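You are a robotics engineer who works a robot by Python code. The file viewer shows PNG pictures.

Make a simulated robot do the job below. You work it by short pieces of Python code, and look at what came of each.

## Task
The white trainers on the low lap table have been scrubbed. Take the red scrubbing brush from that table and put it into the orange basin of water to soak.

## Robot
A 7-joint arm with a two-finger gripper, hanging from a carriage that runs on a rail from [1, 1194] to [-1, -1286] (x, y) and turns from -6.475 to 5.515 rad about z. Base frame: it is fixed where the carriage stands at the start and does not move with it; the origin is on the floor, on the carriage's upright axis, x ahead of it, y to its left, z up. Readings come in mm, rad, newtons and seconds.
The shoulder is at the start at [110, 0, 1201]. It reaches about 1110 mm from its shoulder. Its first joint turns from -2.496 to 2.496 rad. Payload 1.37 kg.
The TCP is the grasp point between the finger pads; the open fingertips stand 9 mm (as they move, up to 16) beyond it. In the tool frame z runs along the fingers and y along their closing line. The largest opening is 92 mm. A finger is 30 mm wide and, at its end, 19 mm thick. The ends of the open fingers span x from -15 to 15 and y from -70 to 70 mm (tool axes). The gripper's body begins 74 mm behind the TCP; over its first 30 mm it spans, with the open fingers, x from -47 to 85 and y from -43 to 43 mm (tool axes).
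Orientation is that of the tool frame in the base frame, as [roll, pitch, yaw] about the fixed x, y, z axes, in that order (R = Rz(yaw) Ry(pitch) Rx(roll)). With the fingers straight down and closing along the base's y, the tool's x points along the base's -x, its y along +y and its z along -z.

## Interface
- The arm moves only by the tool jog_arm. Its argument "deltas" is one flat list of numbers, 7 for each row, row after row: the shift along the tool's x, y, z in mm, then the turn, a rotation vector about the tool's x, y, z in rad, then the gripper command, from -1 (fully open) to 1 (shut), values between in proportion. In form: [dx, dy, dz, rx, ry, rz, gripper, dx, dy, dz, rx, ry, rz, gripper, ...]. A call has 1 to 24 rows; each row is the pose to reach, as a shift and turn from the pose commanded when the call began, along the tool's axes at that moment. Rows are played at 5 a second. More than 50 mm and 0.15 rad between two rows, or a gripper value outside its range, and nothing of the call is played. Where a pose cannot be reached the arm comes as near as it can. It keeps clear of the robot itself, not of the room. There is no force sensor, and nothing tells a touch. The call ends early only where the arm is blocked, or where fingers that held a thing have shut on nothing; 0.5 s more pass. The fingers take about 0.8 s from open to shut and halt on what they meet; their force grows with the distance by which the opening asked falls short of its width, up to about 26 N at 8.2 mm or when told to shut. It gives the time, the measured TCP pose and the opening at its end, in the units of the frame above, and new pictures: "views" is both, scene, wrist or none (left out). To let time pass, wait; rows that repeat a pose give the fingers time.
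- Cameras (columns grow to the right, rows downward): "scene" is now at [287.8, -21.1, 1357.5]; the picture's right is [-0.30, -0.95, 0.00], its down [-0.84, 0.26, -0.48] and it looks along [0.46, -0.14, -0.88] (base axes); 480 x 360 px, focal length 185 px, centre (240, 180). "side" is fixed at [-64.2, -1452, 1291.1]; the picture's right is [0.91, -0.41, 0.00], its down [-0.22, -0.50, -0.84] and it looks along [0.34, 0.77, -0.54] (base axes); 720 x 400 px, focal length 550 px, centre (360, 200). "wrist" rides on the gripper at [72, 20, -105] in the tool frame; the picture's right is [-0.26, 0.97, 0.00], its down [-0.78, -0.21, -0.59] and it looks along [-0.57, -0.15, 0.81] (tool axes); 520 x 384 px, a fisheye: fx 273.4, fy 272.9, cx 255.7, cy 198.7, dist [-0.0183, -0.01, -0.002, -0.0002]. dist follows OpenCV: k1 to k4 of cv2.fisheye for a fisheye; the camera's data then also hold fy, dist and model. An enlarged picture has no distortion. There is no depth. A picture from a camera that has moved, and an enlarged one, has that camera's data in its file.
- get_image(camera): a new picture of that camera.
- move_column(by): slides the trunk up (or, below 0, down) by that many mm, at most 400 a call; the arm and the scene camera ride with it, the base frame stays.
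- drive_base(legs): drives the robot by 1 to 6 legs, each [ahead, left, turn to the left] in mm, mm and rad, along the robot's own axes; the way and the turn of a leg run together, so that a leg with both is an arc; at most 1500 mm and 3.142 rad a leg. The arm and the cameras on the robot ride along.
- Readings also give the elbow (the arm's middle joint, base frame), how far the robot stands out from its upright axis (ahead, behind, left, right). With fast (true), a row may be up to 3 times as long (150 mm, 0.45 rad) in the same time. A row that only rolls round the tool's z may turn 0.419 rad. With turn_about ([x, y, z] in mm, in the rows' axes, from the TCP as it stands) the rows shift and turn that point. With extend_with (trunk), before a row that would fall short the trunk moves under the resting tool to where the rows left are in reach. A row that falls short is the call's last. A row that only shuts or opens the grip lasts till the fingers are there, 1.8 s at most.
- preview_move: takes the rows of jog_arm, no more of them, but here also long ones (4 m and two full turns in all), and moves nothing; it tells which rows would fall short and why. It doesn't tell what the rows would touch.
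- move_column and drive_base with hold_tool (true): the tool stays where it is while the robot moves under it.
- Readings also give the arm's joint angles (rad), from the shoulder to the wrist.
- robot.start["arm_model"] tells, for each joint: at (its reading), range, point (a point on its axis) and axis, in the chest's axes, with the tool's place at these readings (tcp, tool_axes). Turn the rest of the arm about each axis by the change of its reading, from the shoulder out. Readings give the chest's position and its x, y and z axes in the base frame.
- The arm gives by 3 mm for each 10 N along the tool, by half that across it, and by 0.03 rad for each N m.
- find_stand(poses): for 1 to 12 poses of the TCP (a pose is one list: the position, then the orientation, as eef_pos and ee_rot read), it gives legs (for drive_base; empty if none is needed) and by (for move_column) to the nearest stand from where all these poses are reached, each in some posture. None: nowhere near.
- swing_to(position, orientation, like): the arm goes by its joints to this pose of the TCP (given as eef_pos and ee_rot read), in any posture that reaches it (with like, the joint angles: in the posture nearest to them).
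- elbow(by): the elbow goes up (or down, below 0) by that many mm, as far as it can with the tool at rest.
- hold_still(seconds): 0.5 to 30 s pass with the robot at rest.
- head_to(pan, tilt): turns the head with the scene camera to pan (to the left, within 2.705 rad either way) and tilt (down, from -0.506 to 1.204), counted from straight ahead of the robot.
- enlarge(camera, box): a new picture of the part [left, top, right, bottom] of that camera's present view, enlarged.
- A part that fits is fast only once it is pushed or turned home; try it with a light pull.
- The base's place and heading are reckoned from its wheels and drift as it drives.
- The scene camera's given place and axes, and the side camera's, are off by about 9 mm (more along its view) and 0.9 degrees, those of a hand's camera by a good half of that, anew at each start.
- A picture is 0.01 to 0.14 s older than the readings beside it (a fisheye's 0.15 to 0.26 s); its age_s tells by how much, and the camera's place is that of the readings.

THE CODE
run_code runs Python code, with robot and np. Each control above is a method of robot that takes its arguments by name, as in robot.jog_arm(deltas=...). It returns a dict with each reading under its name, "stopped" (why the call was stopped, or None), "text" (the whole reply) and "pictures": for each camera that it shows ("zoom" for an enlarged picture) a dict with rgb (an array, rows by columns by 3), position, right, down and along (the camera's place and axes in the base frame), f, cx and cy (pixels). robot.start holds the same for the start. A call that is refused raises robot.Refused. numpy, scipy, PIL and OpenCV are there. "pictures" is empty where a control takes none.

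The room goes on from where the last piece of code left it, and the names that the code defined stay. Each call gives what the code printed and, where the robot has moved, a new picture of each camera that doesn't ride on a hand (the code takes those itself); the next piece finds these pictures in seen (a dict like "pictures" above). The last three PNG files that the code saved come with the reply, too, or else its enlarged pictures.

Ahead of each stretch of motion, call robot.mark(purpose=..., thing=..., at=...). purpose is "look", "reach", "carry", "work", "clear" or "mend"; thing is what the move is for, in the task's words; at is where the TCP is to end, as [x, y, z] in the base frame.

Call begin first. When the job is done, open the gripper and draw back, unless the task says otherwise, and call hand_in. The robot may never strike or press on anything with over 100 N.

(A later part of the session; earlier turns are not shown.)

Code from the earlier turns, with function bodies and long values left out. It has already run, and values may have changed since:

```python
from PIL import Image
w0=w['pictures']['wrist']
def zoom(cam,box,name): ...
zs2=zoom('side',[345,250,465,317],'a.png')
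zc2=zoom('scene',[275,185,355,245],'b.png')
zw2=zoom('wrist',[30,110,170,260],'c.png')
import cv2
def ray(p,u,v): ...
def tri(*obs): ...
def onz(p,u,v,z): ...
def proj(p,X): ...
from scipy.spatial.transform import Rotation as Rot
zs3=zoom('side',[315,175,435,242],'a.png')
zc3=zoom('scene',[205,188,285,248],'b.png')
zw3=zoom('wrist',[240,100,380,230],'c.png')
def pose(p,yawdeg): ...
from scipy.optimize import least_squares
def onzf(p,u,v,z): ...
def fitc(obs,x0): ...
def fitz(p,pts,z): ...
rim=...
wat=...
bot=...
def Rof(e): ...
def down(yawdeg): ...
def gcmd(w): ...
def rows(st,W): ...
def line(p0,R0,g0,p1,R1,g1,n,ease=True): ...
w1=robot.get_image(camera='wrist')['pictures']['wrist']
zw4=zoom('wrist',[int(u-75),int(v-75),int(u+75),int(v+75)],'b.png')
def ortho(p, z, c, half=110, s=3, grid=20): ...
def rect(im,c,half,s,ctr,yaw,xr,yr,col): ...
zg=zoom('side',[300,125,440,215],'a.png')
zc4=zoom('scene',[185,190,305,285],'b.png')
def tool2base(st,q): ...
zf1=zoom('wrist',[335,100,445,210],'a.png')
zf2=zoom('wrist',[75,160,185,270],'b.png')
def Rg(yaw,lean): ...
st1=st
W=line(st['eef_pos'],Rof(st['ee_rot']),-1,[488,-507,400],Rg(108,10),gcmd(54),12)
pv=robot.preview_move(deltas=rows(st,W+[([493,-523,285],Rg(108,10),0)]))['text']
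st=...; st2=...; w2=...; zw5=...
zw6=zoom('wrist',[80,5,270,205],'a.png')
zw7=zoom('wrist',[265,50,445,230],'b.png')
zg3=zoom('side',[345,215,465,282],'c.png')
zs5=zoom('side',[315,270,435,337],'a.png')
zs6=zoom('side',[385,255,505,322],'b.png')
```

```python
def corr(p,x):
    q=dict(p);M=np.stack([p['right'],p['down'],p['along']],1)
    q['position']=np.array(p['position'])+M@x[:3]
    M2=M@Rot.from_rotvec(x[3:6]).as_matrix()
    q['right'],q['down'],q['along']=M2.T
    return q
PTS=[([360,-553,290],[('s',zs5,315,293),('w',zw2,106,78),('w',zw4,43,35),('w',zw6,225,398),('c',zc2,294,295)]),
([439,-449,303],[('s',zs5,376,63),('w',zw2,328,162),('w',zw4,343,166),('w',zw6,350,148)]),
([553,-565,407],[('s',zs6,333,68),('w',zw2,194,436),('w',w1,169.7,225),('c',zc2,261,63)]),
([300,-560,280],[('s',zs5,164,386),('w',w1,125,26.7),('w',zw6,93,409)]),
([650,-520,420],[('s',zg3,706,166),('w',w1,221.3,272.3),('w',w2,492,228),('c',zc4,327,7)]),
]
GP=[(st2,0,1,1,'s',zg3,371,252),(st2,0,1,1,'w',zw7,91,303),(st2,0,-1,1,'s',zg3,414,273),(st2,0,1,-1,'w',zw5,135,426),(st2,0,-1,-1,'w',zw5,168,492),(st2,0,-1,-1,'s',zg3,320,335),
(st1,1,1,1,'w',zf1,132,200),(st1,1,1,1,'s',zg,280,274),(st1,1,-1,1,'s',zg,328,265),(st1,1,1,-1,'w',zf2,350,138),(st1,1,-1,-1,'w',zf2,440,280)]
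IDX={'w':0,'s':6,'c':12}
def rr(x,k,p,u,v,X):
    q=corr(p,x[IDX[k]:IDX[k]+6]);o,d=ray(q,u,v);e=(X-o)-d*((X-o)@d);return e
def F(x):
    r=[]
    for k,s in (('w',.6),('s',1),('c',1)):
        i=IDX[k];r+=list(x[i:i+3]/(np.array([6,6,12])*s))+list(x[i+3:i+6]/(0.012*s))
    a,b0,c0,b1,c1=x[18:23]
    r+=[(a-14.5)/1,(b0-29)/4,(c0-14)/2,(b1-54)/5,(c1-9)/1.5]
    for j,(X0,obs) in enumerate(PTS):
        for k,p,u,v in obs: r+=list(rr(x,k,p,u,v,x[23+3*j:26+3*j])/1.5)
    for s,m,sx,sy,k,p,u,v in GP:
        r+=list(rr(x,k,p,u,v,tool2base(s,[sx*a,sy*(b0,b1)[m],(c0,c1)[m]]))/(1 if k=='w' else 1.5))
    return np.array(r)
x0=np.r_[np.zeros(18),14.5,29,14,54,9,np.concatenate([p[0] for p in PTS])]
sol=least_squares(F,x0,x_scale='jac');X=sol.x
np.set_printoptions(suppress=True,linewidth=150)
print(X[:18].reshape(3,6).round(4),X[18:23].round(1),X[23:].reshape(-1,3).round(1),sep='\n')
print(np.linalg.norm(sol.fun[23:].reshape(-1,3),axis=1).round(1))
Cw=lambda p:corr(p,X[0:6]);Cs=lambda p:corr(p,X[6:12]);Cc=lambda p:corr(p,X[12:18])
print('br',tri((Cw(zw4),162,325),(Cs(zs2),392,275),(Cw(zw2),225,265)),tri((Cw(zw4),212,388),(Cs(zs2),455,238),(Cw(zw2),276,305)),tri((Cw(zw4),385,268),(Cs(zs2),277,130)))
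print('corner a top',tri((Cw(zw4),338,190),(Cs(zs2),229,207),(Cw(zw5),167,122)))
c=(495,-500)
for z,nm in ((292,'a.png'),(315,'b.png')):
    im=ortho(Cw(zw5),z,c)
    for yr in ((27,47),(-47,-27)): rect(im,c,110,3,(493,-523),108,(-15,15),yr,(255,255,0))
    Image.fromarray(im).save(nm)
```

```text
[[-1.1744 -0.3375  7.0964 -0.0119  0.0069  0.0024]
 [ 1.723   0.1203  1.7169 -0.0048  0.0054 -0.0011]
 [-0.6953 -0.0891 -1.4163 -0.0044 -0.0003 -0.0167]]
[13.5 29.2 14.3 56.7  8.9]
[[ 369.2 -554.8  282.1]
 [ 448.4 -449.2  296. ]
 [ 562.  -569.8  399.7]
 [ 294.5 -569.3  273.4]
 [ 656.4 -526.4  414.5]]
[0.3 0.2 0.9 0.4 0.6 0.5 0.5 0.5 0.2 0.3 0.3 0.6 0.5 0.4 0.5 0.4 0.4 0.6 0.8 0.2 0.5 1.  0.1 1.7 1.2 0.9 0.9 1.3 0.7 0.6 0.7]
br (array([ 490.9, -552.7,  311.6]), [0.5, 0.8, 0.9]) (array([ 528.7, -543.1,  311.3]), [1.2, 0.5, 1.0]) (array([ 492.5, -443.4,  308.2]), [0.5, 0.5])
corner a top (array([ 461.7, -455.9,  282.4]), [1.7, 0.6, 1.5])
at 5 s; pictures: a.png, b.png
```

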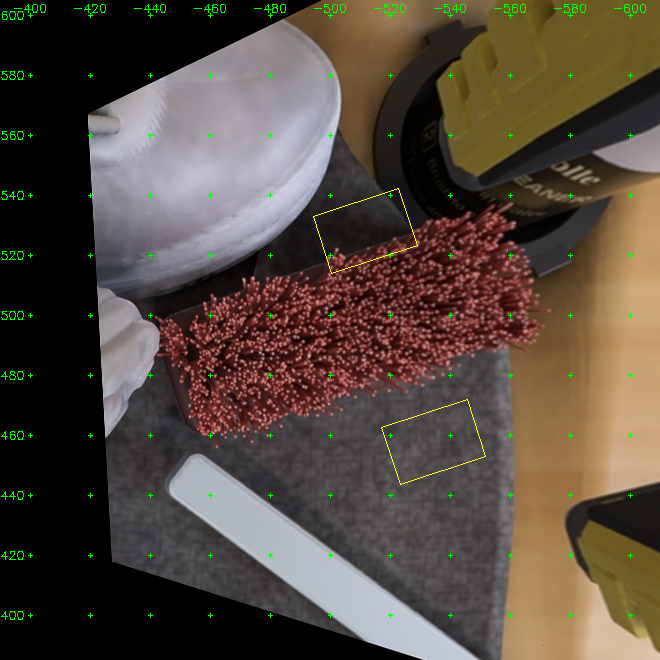

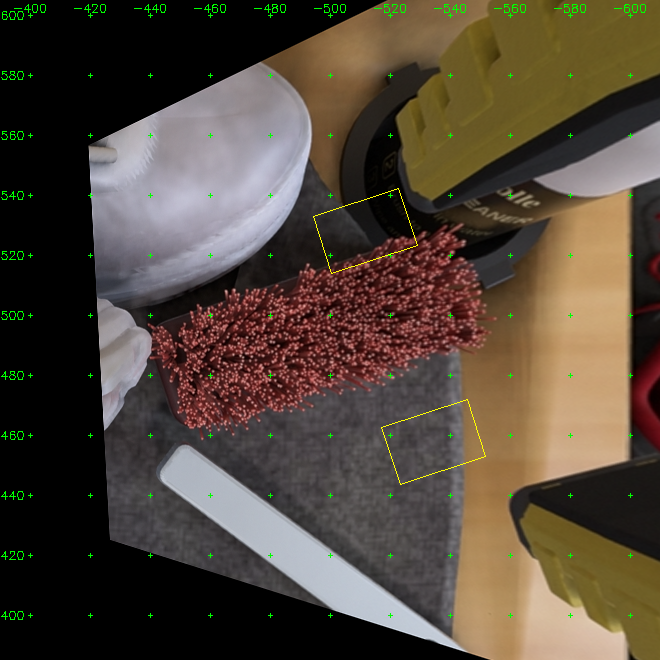

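```python
def on_toolx(st,p,u,v,x):
    o,d=ray(p,u,v);R=Rof(st['ee_rot']).inv();o=R.apply(o-np.array(st['eef_pos']));d=R.apply(d);return (o+d*(x-o[0])/d[0]).round(1)
print('box',[on_toolx(st2,Cs(zg3),*uv,-47) for uv in ((385,135),(434,105),(385,62))])
print('finger outer',[on_toolx(st2,Cs(zg3),*uv,-15) for uv in ((445,243),(444,210),(442,180),(440,155),(414,262),(412,200))])
B=np.array([494,-499,0.]);e=np.array([0.309,-0.951,0]);n=np.array([0.951,0.309,0]);Z=np.array([0,0,1.])
G=B+26*e-3*n
print(G)
robot.mark(purpose='reach',thing='red scrubbing brush',at=list(G+293*Z))
W=line(st['eef_pos'],Rof(st['ee_rot']),gcmd(54),G+322*Z,Rg(108,7),gcmd(54),5)
st=robot.jog_arm(deltas=rows(st,W));print(st['text']);st3=st
w3=robot.get_image(camera='wrist')['pictures']['wrist']
Image.fromarray(w3['rgb']).save('a.png')
zw8=zoom('wrist',[150,20,390,260],'b.png')
zg4=zoom('side',[340,240,470,315],'c.png')
```

```text
box [array([-47. , -14.1, -86.1]), array([-47. ,  14.9, -86.8]), array([ -47. ,  -10.8, -118.2])]
finger outer [array([-15. ,  47.5,   7.7]), array([-15. ,  48.4,  -8.6]), array([-15. ,  48.5, -23.5]), array([-15. ,  48.4, -36. ]), array([-15. ,  28. ,   7.6]), array([-15. ,  29.7, -22.6])]
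[ 499.181 -524.653    0.   ]
clock: 6.3
eef_pos: [500.2, -526.4, 322.1]
ee_rot: [-3.141, 0.122, 1.891]
gripper_width: 54.9
joint angles: [-0.023, 0.113, 0.325, 0.178, 0.559, -0.375, 0.798]
elbow: [319.7, -402.0, 684.1]
joints allow a turn about the tool's z of: [2.793, -3.665]
trunk travel left (down, up): [-33.0, 548.0]
robot x, y, heading: [1.5, -227.8, -0.004]
stands out: [558.0, 140.0, 100.0, 338.0]
chest position: [0.0, -226.2, 1115.1]
chest axes: [[1.0, -0.0012, 0.0001], [0.0012, 1.0, -0.0001], [-0.0001, 0.0001, 1.0]]
head pan, tilt: [-0.302, 1.073]
{'position': array([ 490.9, -439.7,  418.4]), 'right': array([0.998, 0.056, 0.031]), 'down': array([ 0.02  , -0.7332,  0.6796]), 'along': array([ 0.0608, -0.6776, -0.7328]), 'f': 449.6, 'cx': 222.5, 'cy': 401.4, 'age_s': 0.159} (520, 520, 3)
{'position': array([  -64.2, -1452. ,  1291.1]), 'right': array([ 0.9124, -0.4093,  0.    ]), 'down': array([-0.2221, -0.4952, -0.8399]), 'along': array([ 0.3438,  0.7664, -0.5427]), 'f': 2930.6, 'cx': 120.0, 'cy': -213.3, 'age_s': 0.051} (400, 720, 3)
at 6 s; pictures: scene, side, a.png, b.png, c.png
```

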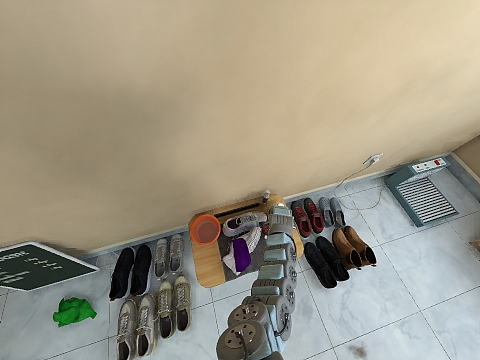

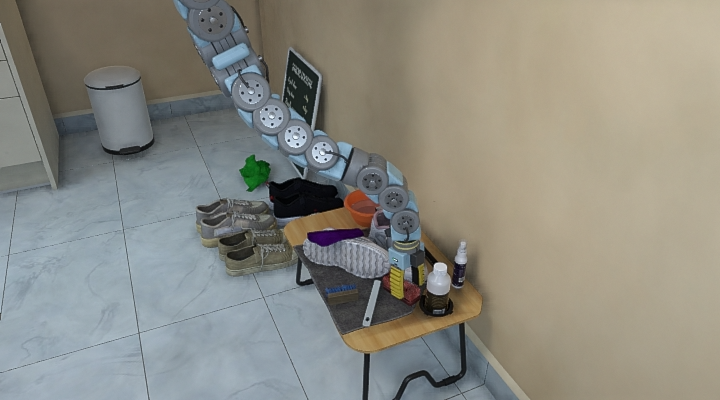

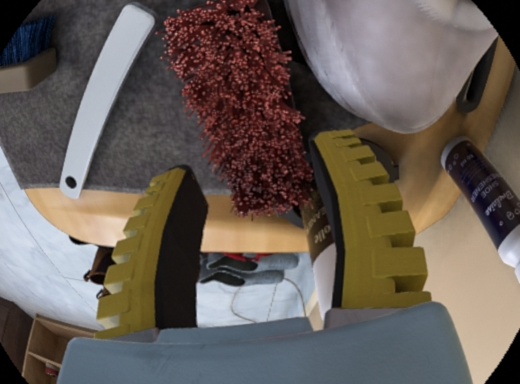

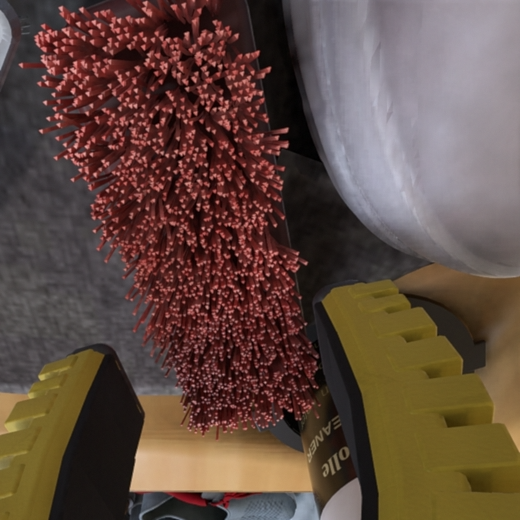

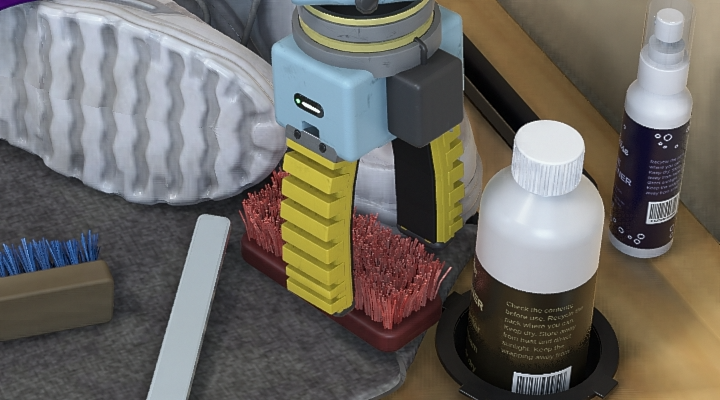

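```python
def sn(P): d=np.array(P)-B;return (round(float(d@e),1),round(float(d@n),1))
print('far edge',[sn(onz(Cw(zw8),*uv,283)) for uv in ((247,5),(286,215),(302,310))])
for z in (290,300,310): print('toe',z,[sn(onz(Cw(zw8),*uv,z)) for uv in ((320,155),(345,203),(380,238),(420,259),(470,272))])
for z in (290,300,310): print('toe prev',z,[sn(onz(Cw(zw5),*uv,z)) for uv in ((335,215),(355,247),(380,269),(410,281),(440,286))])
print('near edge',[sn(onz(Cs(zs2),*uv,275)) for uv in ((232,233),(300,279),(380,331))], 'end',[sn(onz(Cs(zs2),*uv,275)) for uv in ((405,330),(445,303))])
print('other end',[sn(onz(Cw(zw5),*uv,282)) for uv in ((180,113),(235,94))])
print('tcp',sn(st['eef_pos']))
im=ortho(Cw(zw8),298,c)
for yr in ((27.5,48),(-48,-27.5)): rect(im,c,110,3,B+25*e-2*n,108,(-15,15),yr,(255,255,0))
Image.fromarray(im).save('a.png')
rimc=[(Cs(zs3),rim[0][1]),(Cc(zc3),rim[1][1]),(Cw(zw3),rim[2][1])]
watc=[(Cs(zs3),wat[0][1]),(Cc(zc3),wat[1][1]),(Cw(zw3),wat[2][1])]
botc=[(Cs(zs3),bot[0][1]),(Cc(zc3),bot[1][1]),(Cw(zw3),bot[2][1])]
for o,z in ((rimc,340),(watc,305),(botc,280)): print(fitc(o,[570,-140,z,70]))
```

```text
far edge [(-45.9, 21.9), (1.3, 23.0), (34.1, 23.2)]
toe 290 [(-14.2, 33.1), (-0.6, 38.4), (11.9, 47.3), (21.7, 58.8), (30.2, 73.9)]
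toe 300 [(-17.3, 31.5), (-4.9, 36.3), (6.6, 44.6), (15.6, 55.1), (23.4, 68.9)]
toe 310 [(-20.5, 29.8), (-9.1, 34.3), (1.3, 41.8), (9.5, 51.4), (16.7, 64.0)]
toe prev 290 [(-10.1, 34.7), (3.7, 40.9), (15.3, 50.1), (23.9, 62.0), (29.7, 74.6)]
toe prev 300 [(-13.5, 33.4), (-0.5, 39.4), (10.5, 48.0), (18.7, 59.4), (24.2, 71.2)]
toe prev 310 [(-17.1, 32.2), (-4.7, 37.7), (5.7, 46.0), (13.5, 56.7), (18.7, 67.9)]
near edge [(-43.3, -22.1), (-1.6, -20.6), (45.0, -18.1)] end [(52.0, -9.5), (52.3, 16.0)]
other end [(-53.4, -11.5), (-53.3, 8.1)]
tcp (28.0, -2.6)
(array([ 571.8, -143.1,  336.3,   82.3]), array([ 0.7, -3.7,  0. , -4.9, -2.3, -1.6, -3.7,  1.9, -0.1,  1. ,  0.9,  1.8,  1.1,  0.5,  3.3,  1.3,  1.6,  2.1,  0.6, -0.5]))
(array([ 572.6, -142.3,  300.5,   65.2]), array([ 0.5, -0.2, -1. , -0.9,  0.7, -0.9,  0.4,  0.5, -0.5,  0. ,  0.4,  0.7,  0.3, -0.7,  0.5]))
(array([ 571.3, -143.8,  284.2,   51.3]), array([ 2.1, -1.1, -1.6,  0.4, -0.2,  0.1,  1.3, -0.1,  0.2,  0.3, -1.6]))
at 6 s; pictures: a.png
```

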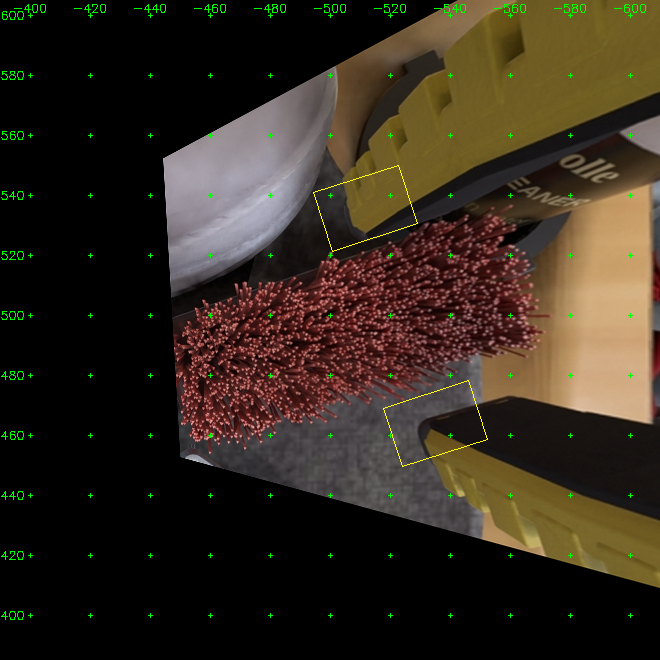

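```python
G=B+27*e-1.5*n+294*Z
Rq=Rg(109,7)
robot.mark(purpose='reach',thing='red scrubbing brush',at=list(G+3*n))
W=line(st['eef_pos'],Rof(st['ee_rot']),gcmd(54),G,Rq,gcmd(54),3)
W+=[(G+1.5*n,Rq,gcmd(46)),(G+3*n,Rq,gcmd(38)),(G+3*n,Rq,1)]
st=robot.jog_arm(deltas=rows(st,W));print(st['text']);st4=st
w4=robot.get_image(camera='wrist')['pictures']['wrist']
Image.fromarray(w4['rgb']).save('a.png')
zg5=zoom('side',[340,240,470,315],'c.png')
```

```text
clock: 8.3
eef_pos: [503.5, -523.2, 294.1]
ee_rot: [3.14, 0.124, 1.898]
gripper_width: 39.2
joint angles: [-0.023, 0.164, 0.291, 0.094, 0.513, -0.311, 0.674]
elbow: [348.9, -387.7, 684.4]
joints allow a turn about the tool's z of: [2.618, -3.665]
trunk travel left (down, up): [-33.0, 548.0]
robot x, y, heading: [1.5, -227.8, -0.004]
stands out: [562.0, 140.0, 100.0, 338.0]
chest position: [-0.1, -226.3, 1115.1]
chest axes: [[1.0, -0.0012, 0.0001], [0.0012, 1.0, -0.0001], [-0.0001, 0.0001, 1.0]]
head pan, tilt: [-0.302, 1.073]
{'position': array([  -64.2, -1452. ,  1291.1]), 'right': array([ 0.9124, -0.4093,  0.    ]), 'down': array([-0.2221, -0.4952, -0.8399]), 'along': array([ 0.3438,  0.7664, -0.5427]), 'f': 2930.6, 'cx': 120.0, 'cy': -213.3, 'age_s': 0.032} (400, 720, 3)
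at 8 s; pictures: scene, side, a.png, c.png
```

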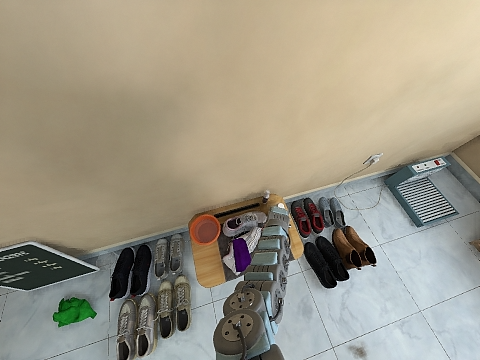

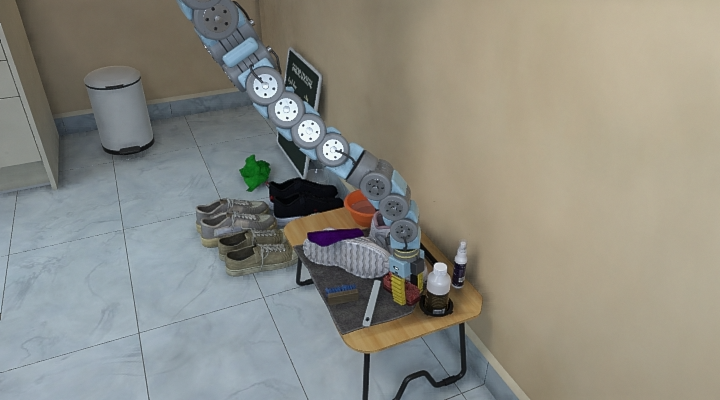

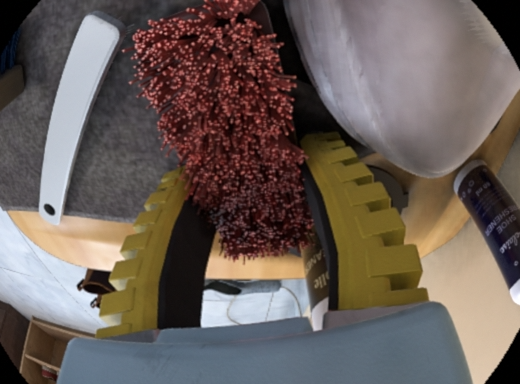

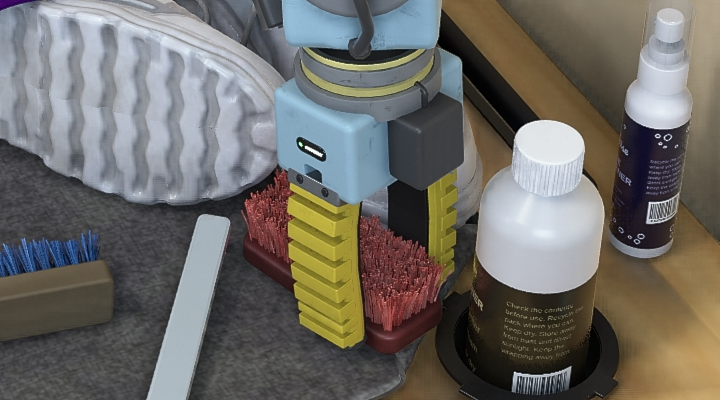

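```python
print('heel tab',tri((Cs(zs3),381,190),(Cw(w0),233,192)))
BC=np.array([572.2,-142.8,0.])
robot.mark(purpose='carry',thing='red scrubbing brush',at=list(BC+25*e+303*Z))
P0=np.array(st['eef_pos'],float)
W=[(P0+1.5*e-1*n+8*Z,Rq,1),(P0+4*e-4*n+26*Z,Rq,1),(P0+4*e-6*n+52*Z,Rq,1),(P0+3*e-6*n+80*Z,Rq,1),(P0+0*e-6*n+102*Z,Rq,1)]
st=robot.jog_arm(deltas=rows(st,W));print(st['text']);st5=st
w5=robot.get_image(camera='wrist')['pictures']['wrist']
Image.fromarray(w5['rgb']).save('a.png')
zg6=zoom('side',[320,190,480,320],'c.png')
```

```text
heel tab (array([ 545.7, -247.8,  385. ]), [2.1, 2.1])
clock: 9.8
eef_pos: [496.7, -525.8, 394.2]
ee_rot: [3.139, 0.122, 1.906]
gripper_width: 38.8
joint angles: [0.079, 0.066, 0.375, 0.305, 0.637, -0.478, 0.925]
elbow: [281.1, -422.0, 706.7]
joints allow a turn about the tool's z of: [2.618, -4.014]
trunk travel left (down, up): [-33.0, 548.0]
robot x, y, heading: [1.5, -227.8, -0.004]
stands out: [552.0, 140.0, 100.0, 338.0]
chest position: [-0.1, -226.0, 1115.0]
chest axes: [[1.0, -0.0011, 0.0001], [0.0011, 1.0, 0.0001], [-0.0001, -0.0001, 1.0]]
head pan, tilt: [-0.302, 1.073]
{'position': array([  -64.2, -1452. ,  1291.1]), 'right': array([ 0.9124, -0.4093,  0.    ]), 'down': array([-0.2221, -0.4952, -0.8399]), 'along': array([ 0.3438,  0.7664, -0.5427]), 'f': 1690.8, 'cx': 236.9, 'cy': 30.8, 'age_s': 0.048} (400, 720, 3)
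at 10 s; pictures: scene, side, a.png, c.png
```

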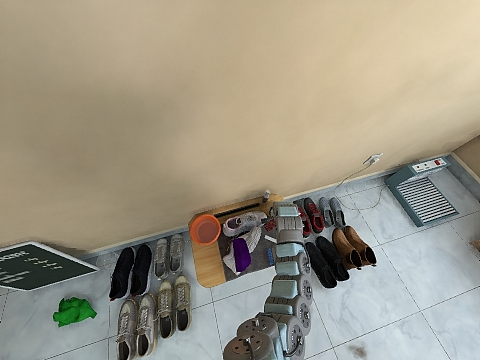

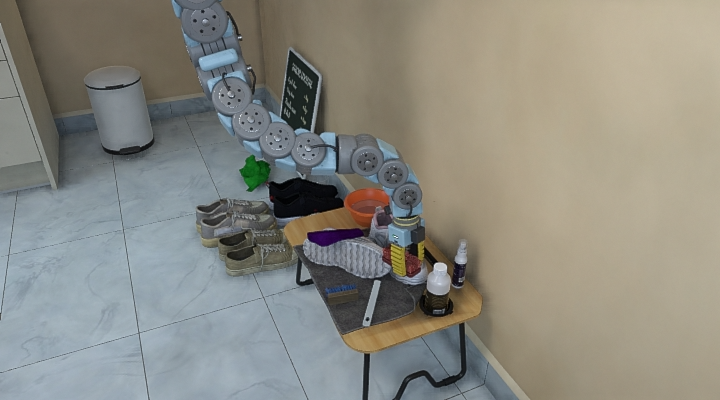

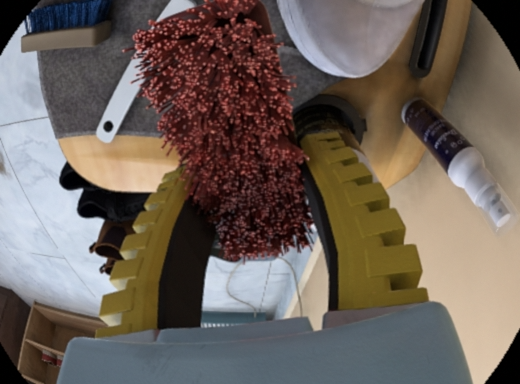

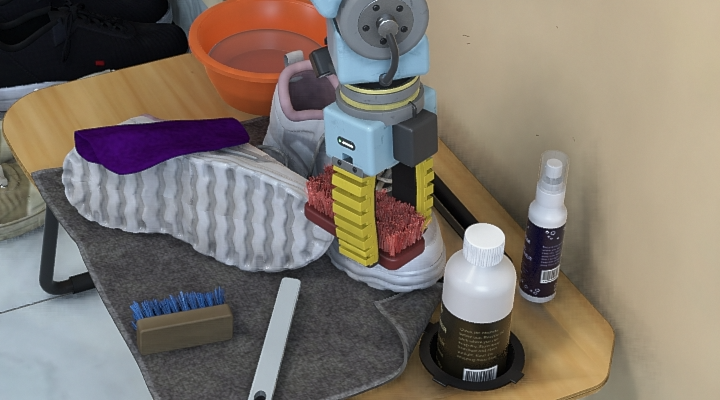

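```python
from scipy.interpolate import PchipInterpolator
def path(P,n):
    P=np.array(P,float);d=np.r_[0,np.cumsum(np.linalg.norm(np.diff(P,axis=0),axis=1))]
    f=PchipInterpolator(d/d[-1],P)
    t=np.arange(1,n+1)/n;t=0.4*t+0.6*(3*t*t-2*t**3)
    return f(np.clip(t,0,1))
e2=-np.array([np.cos(np.radians(109)),np.sin(np.radians(109)),0])
T=BC+25.5*e2
P=path([st['eef_pos'],[498,-505,432],[512,-440,455],[560,-245,455],T+np.array([-3,-12,432]),T+385*Z],14)
W=[(p,Rq,1) for p in P]
print(P.round())
pv=robot.preview_move(deltas=rows(st,W+[(T+300*Z,Rq,1)]))['text'];print(pv)
if 'every row is in reach' in pv:
    robot.mark(purpose='carry',thing='red scrubbing brush',at=list(T+302*Z))
    st=robot.jog_arm(deltas=rows(st,W));print(st['text']);st6=st
    w6=robot.get_image(camera='wrist')['pictures']['wrist']
    Image.fromarray(w6['rgb']).save('a.png')
    zg7=zoom('side',[300,150,440,240],'b.png')
    zc5=zoom('scene',[170,200,250,260],'c.png')
```

```text
[[ 497. -520.  411.]
 [ 498. -507.  430.]
 [ 501. -485.  444.]
 [ 509. -452.  454.]
 [ 517. -416.  455.]
 [ 526. -378.  455.]
 [ 536. -339.  455.]
 [ 546. -299.  455.]
 [ 556. -262.  455.]
 [ 565. -225.  453.]
 [ 574. -191.  441.]
 [ 578. -175.  426.]
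 [ 580. -169.  404.]
 [ 581. -167.  385.]]
every row is in reach
clock: 13.1
eef_pos: [582.3, -166.2, 385.6]
ee_rot: [-3.138, 0.122, 1.898]
gripper_width: 38.8
joint angles: [-0.443, 0.098, 0.176, 0.325, 0.213, -0.538, 1.588]
elbow: [360.6, -205.2, 683.4]
joints allow a turn about the tool's z of: [1.571, -4.712]
trunk travel left (down, up): [-33.0, 548.0]
robot x, y, heading: [1.5, -227.8, -0.004]
stands out: [639.0, 140.0, 173.0, 112.0]
chest position: [0.7, -226.2, 1116.7]
chest axes: [[1.0, -0.0012, 0.0], [0.0012, 1.0, 0.0], [0.0, 0.0, 1.0]]
head pan, tilt: [-0.302, 1.073]
{'position': array([  -64.2, -1452. ,  1291.1]), 'right': array([ 0.9124, -0.4093,  0.    ]), 'down': array([-0.2221, -0.4952, -0.8399]), 'along': array([ 0.3438,  0.7664, -0.5427]), 'f': 2442.2, 'cx': 315.6, 'cy': 222.2, 'age_s': 0.028} (400, 720, 3)
{'position': array([ 287.8, -247.8, 1357.7]), 'right': array([-0.2979, -0.9546,  0.    ]), 'down': array([-0.8386,  0.2617, -0.4777]), 'along': array([ 0.456 , -0.1424, -0.8785]), 'f': 1112.1, 'cx': 420.0, 'cy': -120.0, 'age_s': 0.044} (360, 480, 3)
at 13 s; pictures: scene, side, a.png, b.png, c.png
```

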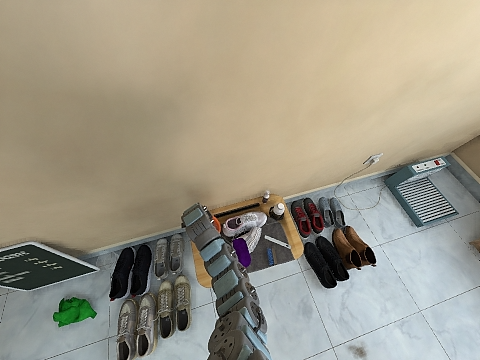

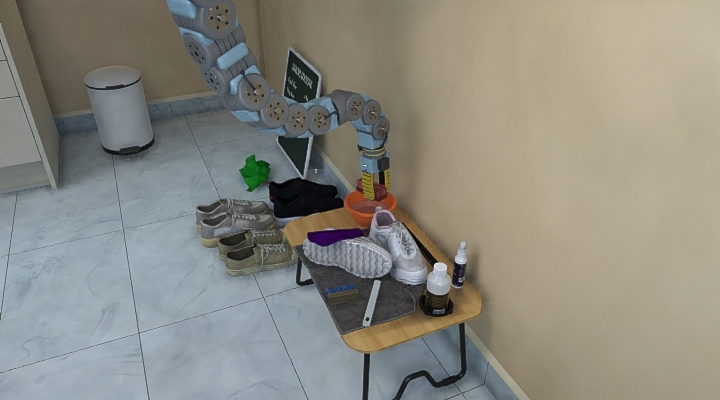

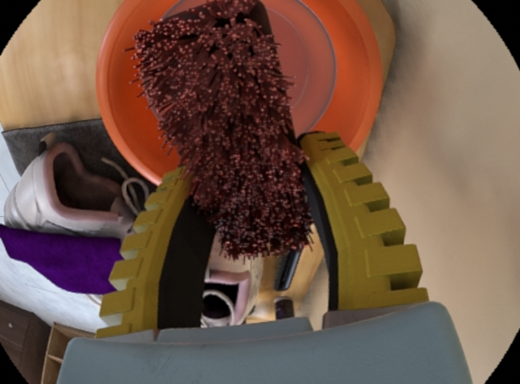

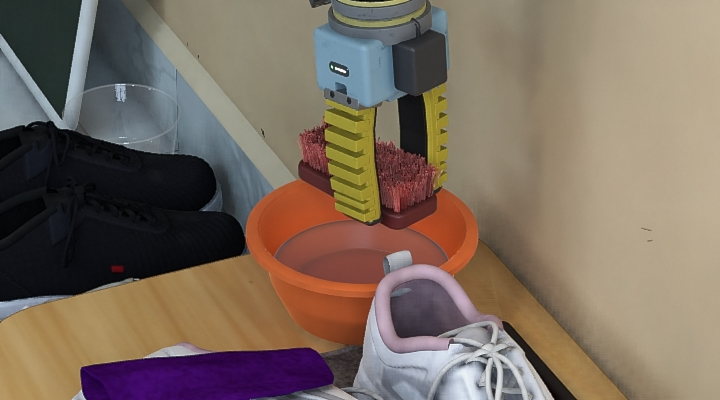

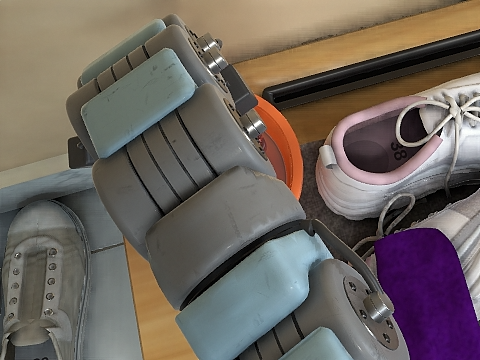

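```python
im=cv2.resize(w6['rgb'],None,fx=2,fy=2,interpolation=cv2.INTER_CUBIC)
for (x,y,z,r) in ((571.8,-143.1,336.3,82.3),(572.6,-142.3,300.5,65.2),(572,-143,274,53)):
    for a in np.arange(0,6.28,0.1):
        u,v=proj(Cw(w6),[x+r*np.cos(a),y+r*np.sin(a),z]);cv2.circle(im,(int(2*u),int(2*v)),1,(0,255,0),-1)
Image.fromarray(im).save('a.png')
im=zg7['rgb'].copy()
for (x,y,z,r) in ((571.8,-143.1,336.3,82.3),(572.6,-142.3,300.5,65.2),(572,-143,274,53)):
    for a in np.arange(0,6.28,0.1):
        u,v=proj(Cs(zg7),[x+r*np.cos(a),y+r*np.sin(a),z]);cv2.circle(im,(int(u),int(v)),1,(0,255,0),-1)
Image.fromarray(im).save('b.png')
```

```text
at 13 s; pictures: a.png, b.png
```

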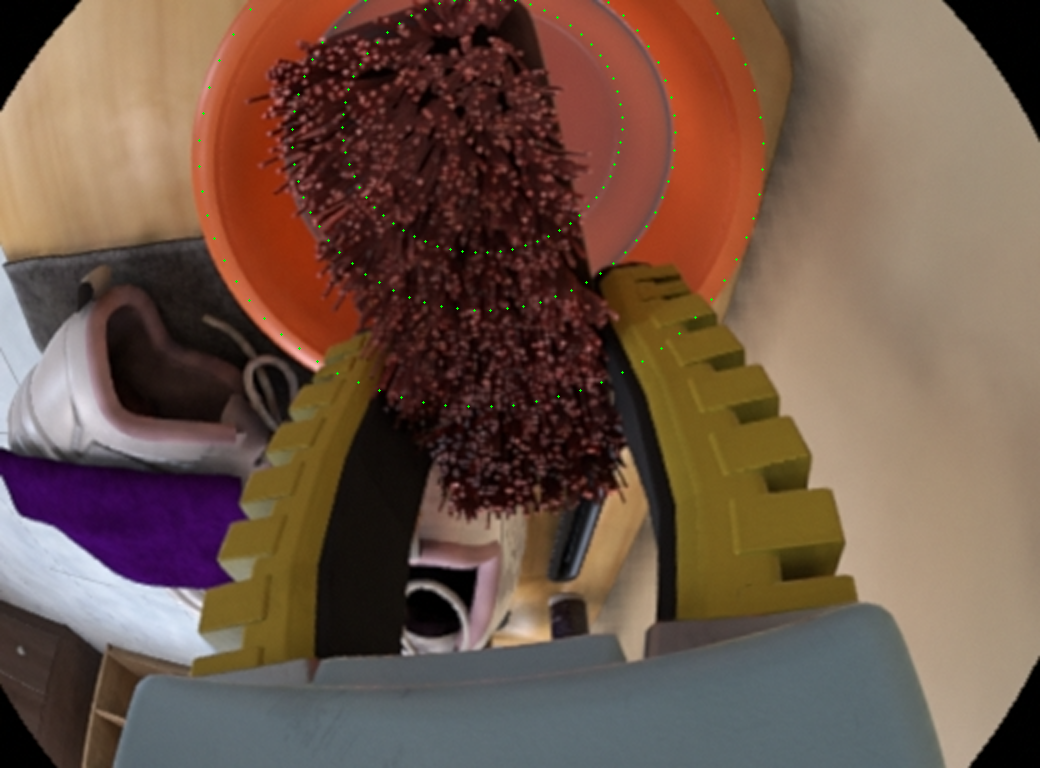

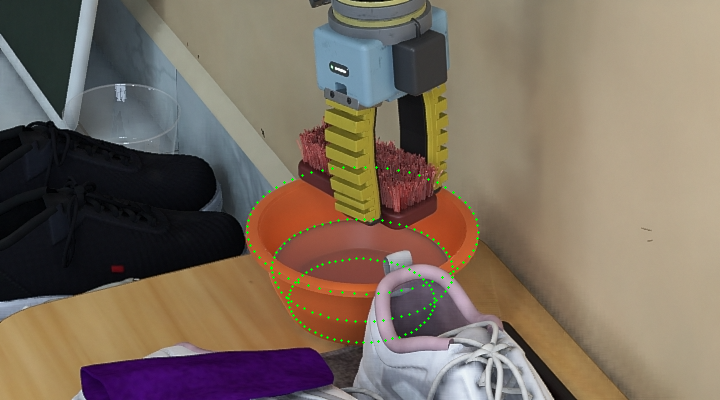

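```python
T=BC+np.array([-0.8,0,0])+25.5*e2
robot.mark(purpose='carry',thing='red scrubbing brush',at=list(T+301*Z))
P0=np.array(st['eef_pos'],float)
# the reading bears about 1 mm of noise: take half of its offset from the commanded pose
stc=dict(st);stc['eef_pos']=(P0+P[-1])/2
W=[(T+z*Z,Rq,1) for z in (373,354,335,321,311,305,301)]
st=robot.jog_arm(deltas=rows(stc,W));print(st['text']);st7=st
w7=robot.get_image(camera='wrist')['pictures']['wrist']
Image.fromarray(cv2.resize(w7['rgb'],None,fx=2,fy=2,interpolation=cv2.INTER_CUBIC)).save('a.png')
zg8=zoom('side',[300,150,440,240],'b.png')
```

```text
clock: 14.9
eef_pos: [580.0, -167.8, 305.1]
ee_rot: [3.14, 0.117, 1.907]
gripper_width: 40.3
joint angles: [-0.48, 0.141, 0.15, 0.194, 0.168, -0.407, 1.527]
elbow: [373.6, -182.5, 668.8]
joints allow a turn about the tool's z of: [1.396, -4.538]
trunk travel left (down, up): [-33.0, 548.0]
robot x, y, heading: [1.5, -227.8, -0.004]
stands out: [634.0, 140.0, 171.0, 112.0]
chest position: [0.9, -226.1, 1116.8]
chest axes: [[1.0, -0.0012, 0.0002], [0.0012, 1.0, 0.0], [-0.0002, 0.0, 1.0]]
head pan, tilt: [-0.302, 1.073]
{'position': array([  -64.2, -1452. ,  1291.1]), 'right': array([ 0.9124, -0.4093,  0.    ]), 'down': array([-0.2221, -0.4952, -0.8399]), 'along': array([ 0.3438,  0.7664, -0.5427]), 'f': 2442.2, 'cx': 315.6, 'cy': 222.2, 'age_s': 0.027} (400, 720, 3)
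at 15 s; pictures: scene, side, a.png, b.png
```

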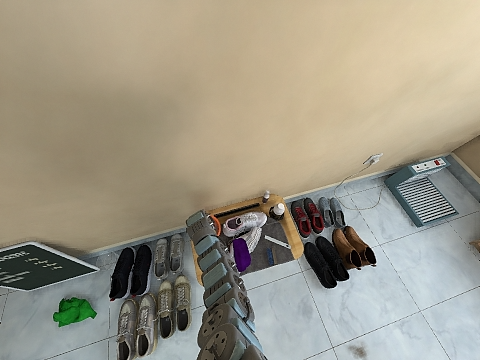

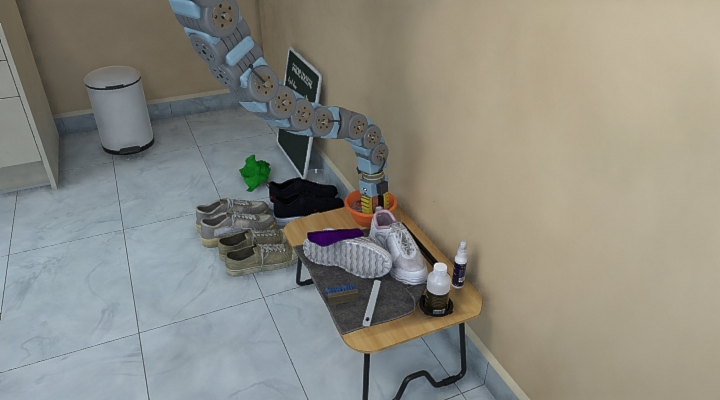

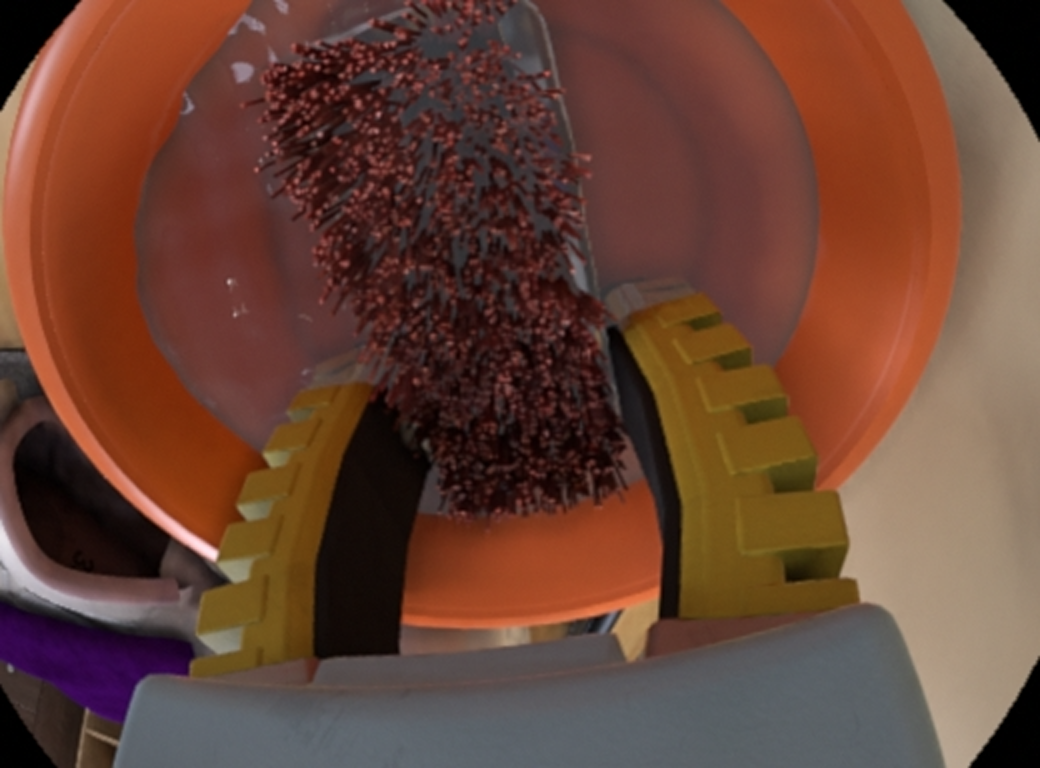

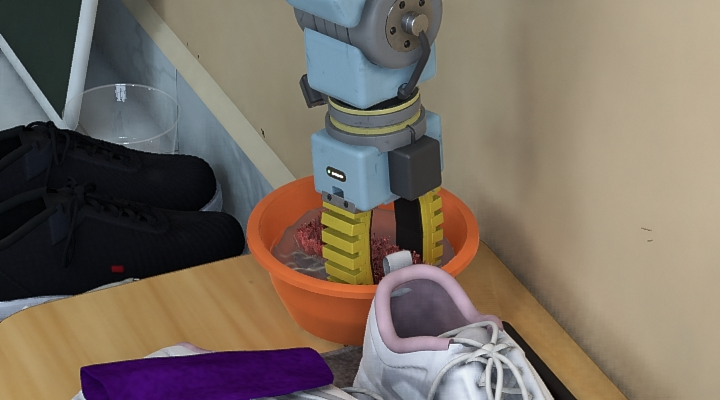

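```python
stc=dict(st);stc['eef_pos']=T+301*Z;stc['ee_rot']=Rq.as_euler('xyz')
robot.mark(purpose='clear',thing='red scrubbing brush',at=list(T+470*Z))
W=[(T+305*Z,Rq,gcmd(38)),(T+308*Z,Rq,gcmd(47)),(T+310*Z,Rq,gcmd(47)),(T+316*Z,Rq,gcmd(50)),(T+330*Z,Rq,gcmd(54)),(T+355*Z,Rq,gcmd(58)),(T+390*Z,Rq,gcmd(66)),(T+425*Z,Rq,gcmd(80)),(T+453*Z,Rq,-1),(T+470*Z,Rq,-1)]
pv=robot.preview_move(deltas=rows(stc,W))['text'];print(pv)
if 'every row is in reach' in pv:
    st=robot.jog_arm(deltas=rows(stc,W));print(st['text']);st8=st
    w8=robot.get_image(camera='wrist')['pictures']['wrist']
    Image.fromarray(cv2.resize(w8['rgb'],None,fx=2,fy=2,interpolation=cv2.INTER_CUBIC)).save('a.png')
    zg9=zoom('side',[315,175,435,242],'b.png')
    zg10=zoom('side',[270,170,500,370],'c.png')
```

```text
every row is in reach
clock: 17.3
eef_pos: [580.2, -167.7, 471.4]
ee_rot: [3.13, 0.119, 1.909]
gripper_width: 91.8
joint angles: [-0.368, 0.079, 0.195, 0.428, 0.281, -0.644, 1.611]
elbow: [356.1, -226.1, 709.4]
joints allow a turn about the tool's z of: [1.92, -4.887]
trunk travel left (down, up): [-33.0, 548.0]
robot x, y, heading: [1.5, -227.8, -0.004]
stands out: [651.0, 140.0, 171.0, 112.0]
chest position: [0.7, -226.2, 1116.6]
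chest axes: [[1.0, -0.0012, 0.0], [0.0012, 1.0, 0.0], [0.0, 0.0, 1.0]]
head pan, tilt: [-0.302, 1.073]
{'position': array([  -64.2, -1452. ,  1291.1]), 'right': array([ 0.9124, -0.4093,  0.    ]), 'down': array([-0.2221, -0.4952, -0.8399]), 'along': array([ 0.3438,  0.7664, -0.5427]), 'f': 3280.6, 'cx': 270.4, 'cy': 149.3, 'age_s': 0.027} (400, 720, 3)
{'position': array([  -64.2, -1452. ,  1291.1]), 'right': array([ 0.9124, -0.4093,  0.    ]), 'down': array([-0.2221, -0.4952, -0.8399]), 'along': array([ 0.3438,  0.7664, -0.5427]), 'f': 1099.0, 'cx': 310.0, 'cy': 60.0, 'age_s': 0.027} (400, 720, 3)
at 19 s; pictures: scene, side, a.png, b.png, c.png
```

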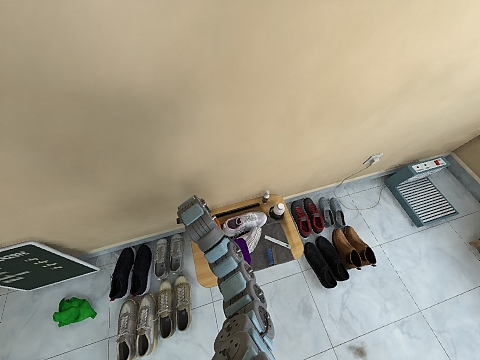

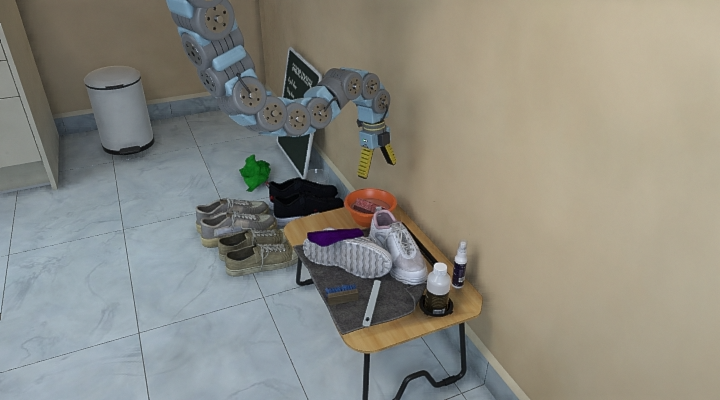

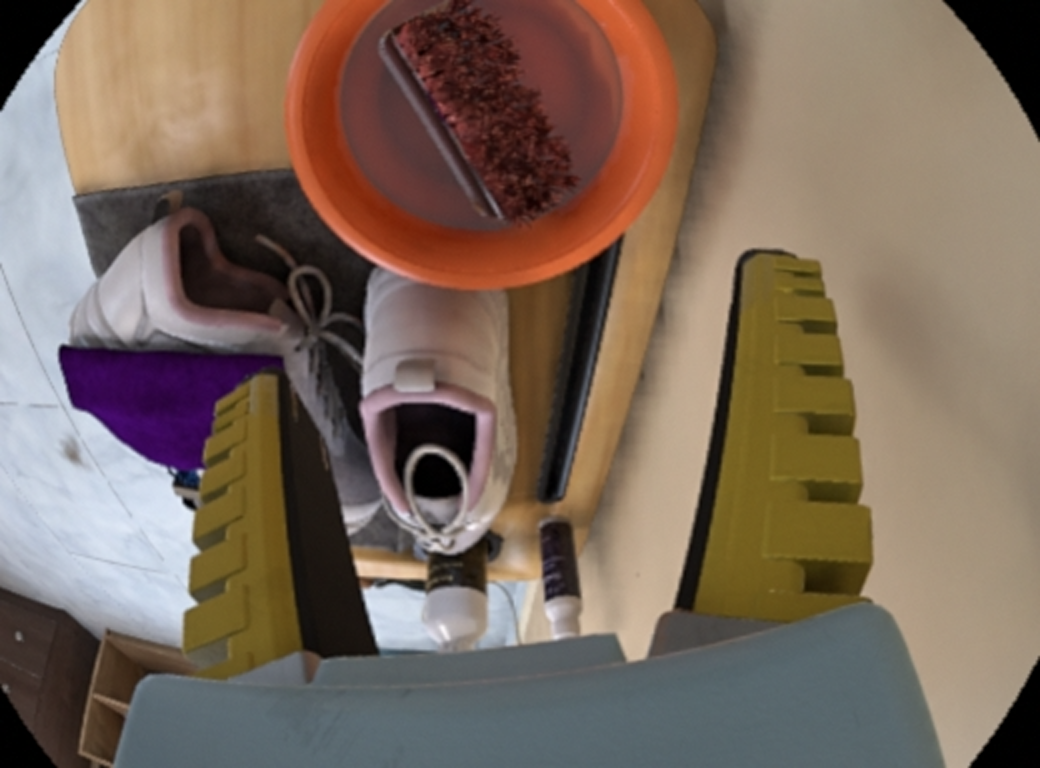

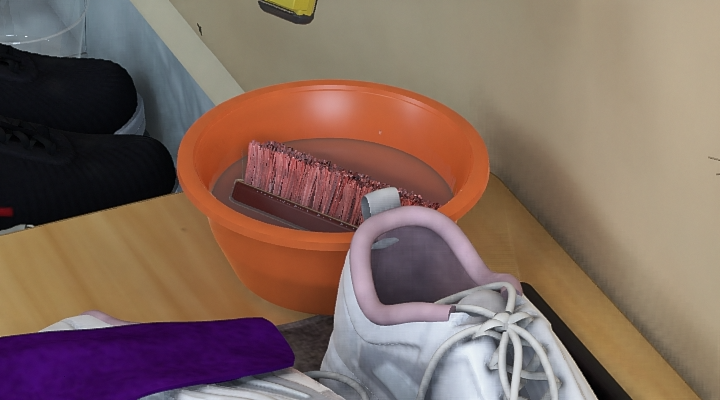

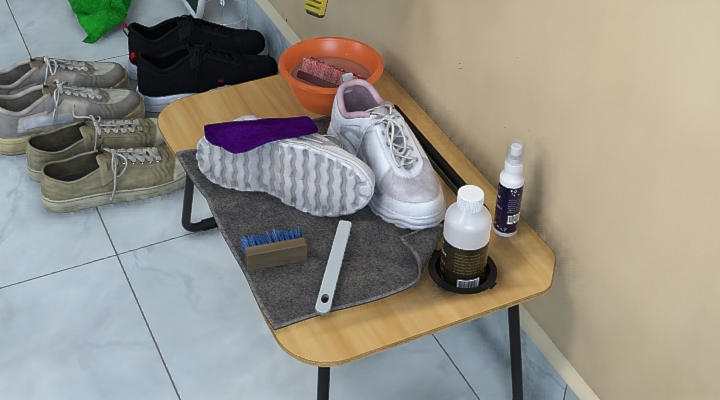

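```python
r=robot.hold_still(seconds=1.5)
zg11=zoom('side',[315,175,435,242],'b.png')
zw9=zoom('wrist',[135,0,345,160],'a.png')
```

```text
{'position': array([  -64.2, -1452. ,  1291.1]), 'right': array([ 0.9124, -0.4093,  0.    ]), 'down': array([-0.2221, -0.4952, -0.8399]), 'along': array([ 0.3438,  0.7664, -0.5427]), 'f': 3280.6, 'cx': 270.4, 'cy': 149.3, 'age_s': 0.042} (400, 720, 3)
{'position': array([569.3, -82.7, 567.6]), 'right': array([0.9965, 0.0752, 0.0358]), 'down': array([ 0.0311, -0.735 ,  0.6774]), 'along': array([ 0.0772, -0.6739, -0.7347]), 'f': 497.6, 'cx': 305.2, 'cy': 547.2, 'age_s': 0.176} (520, 520, 3)
at 22 s; pictures: scene, side, b.png, a.png
```

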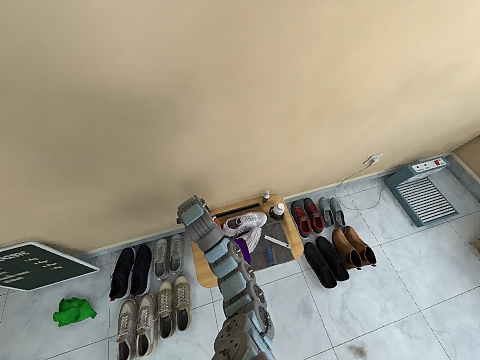

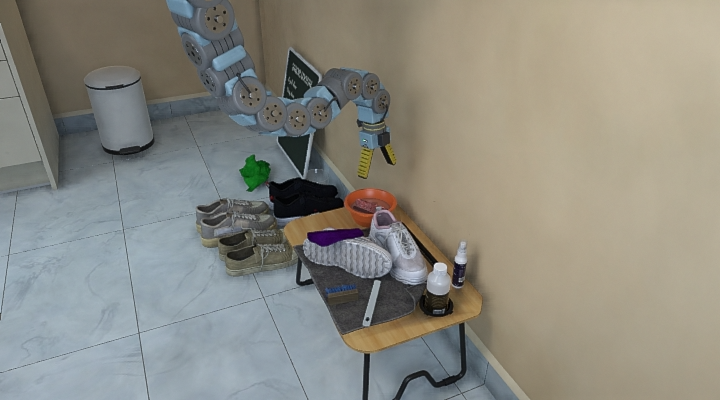

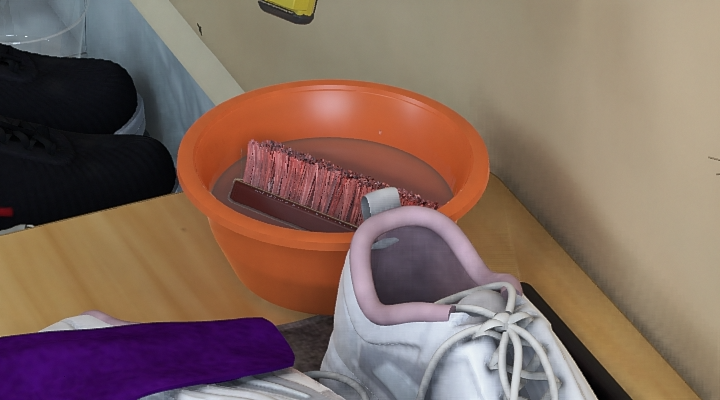

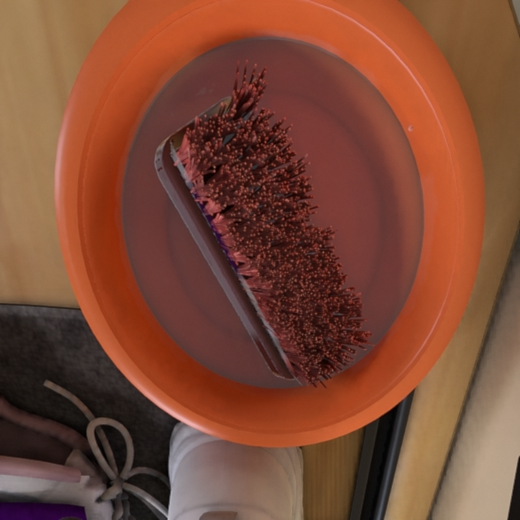

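Request:
hand_in()

```text
Handed in.
```

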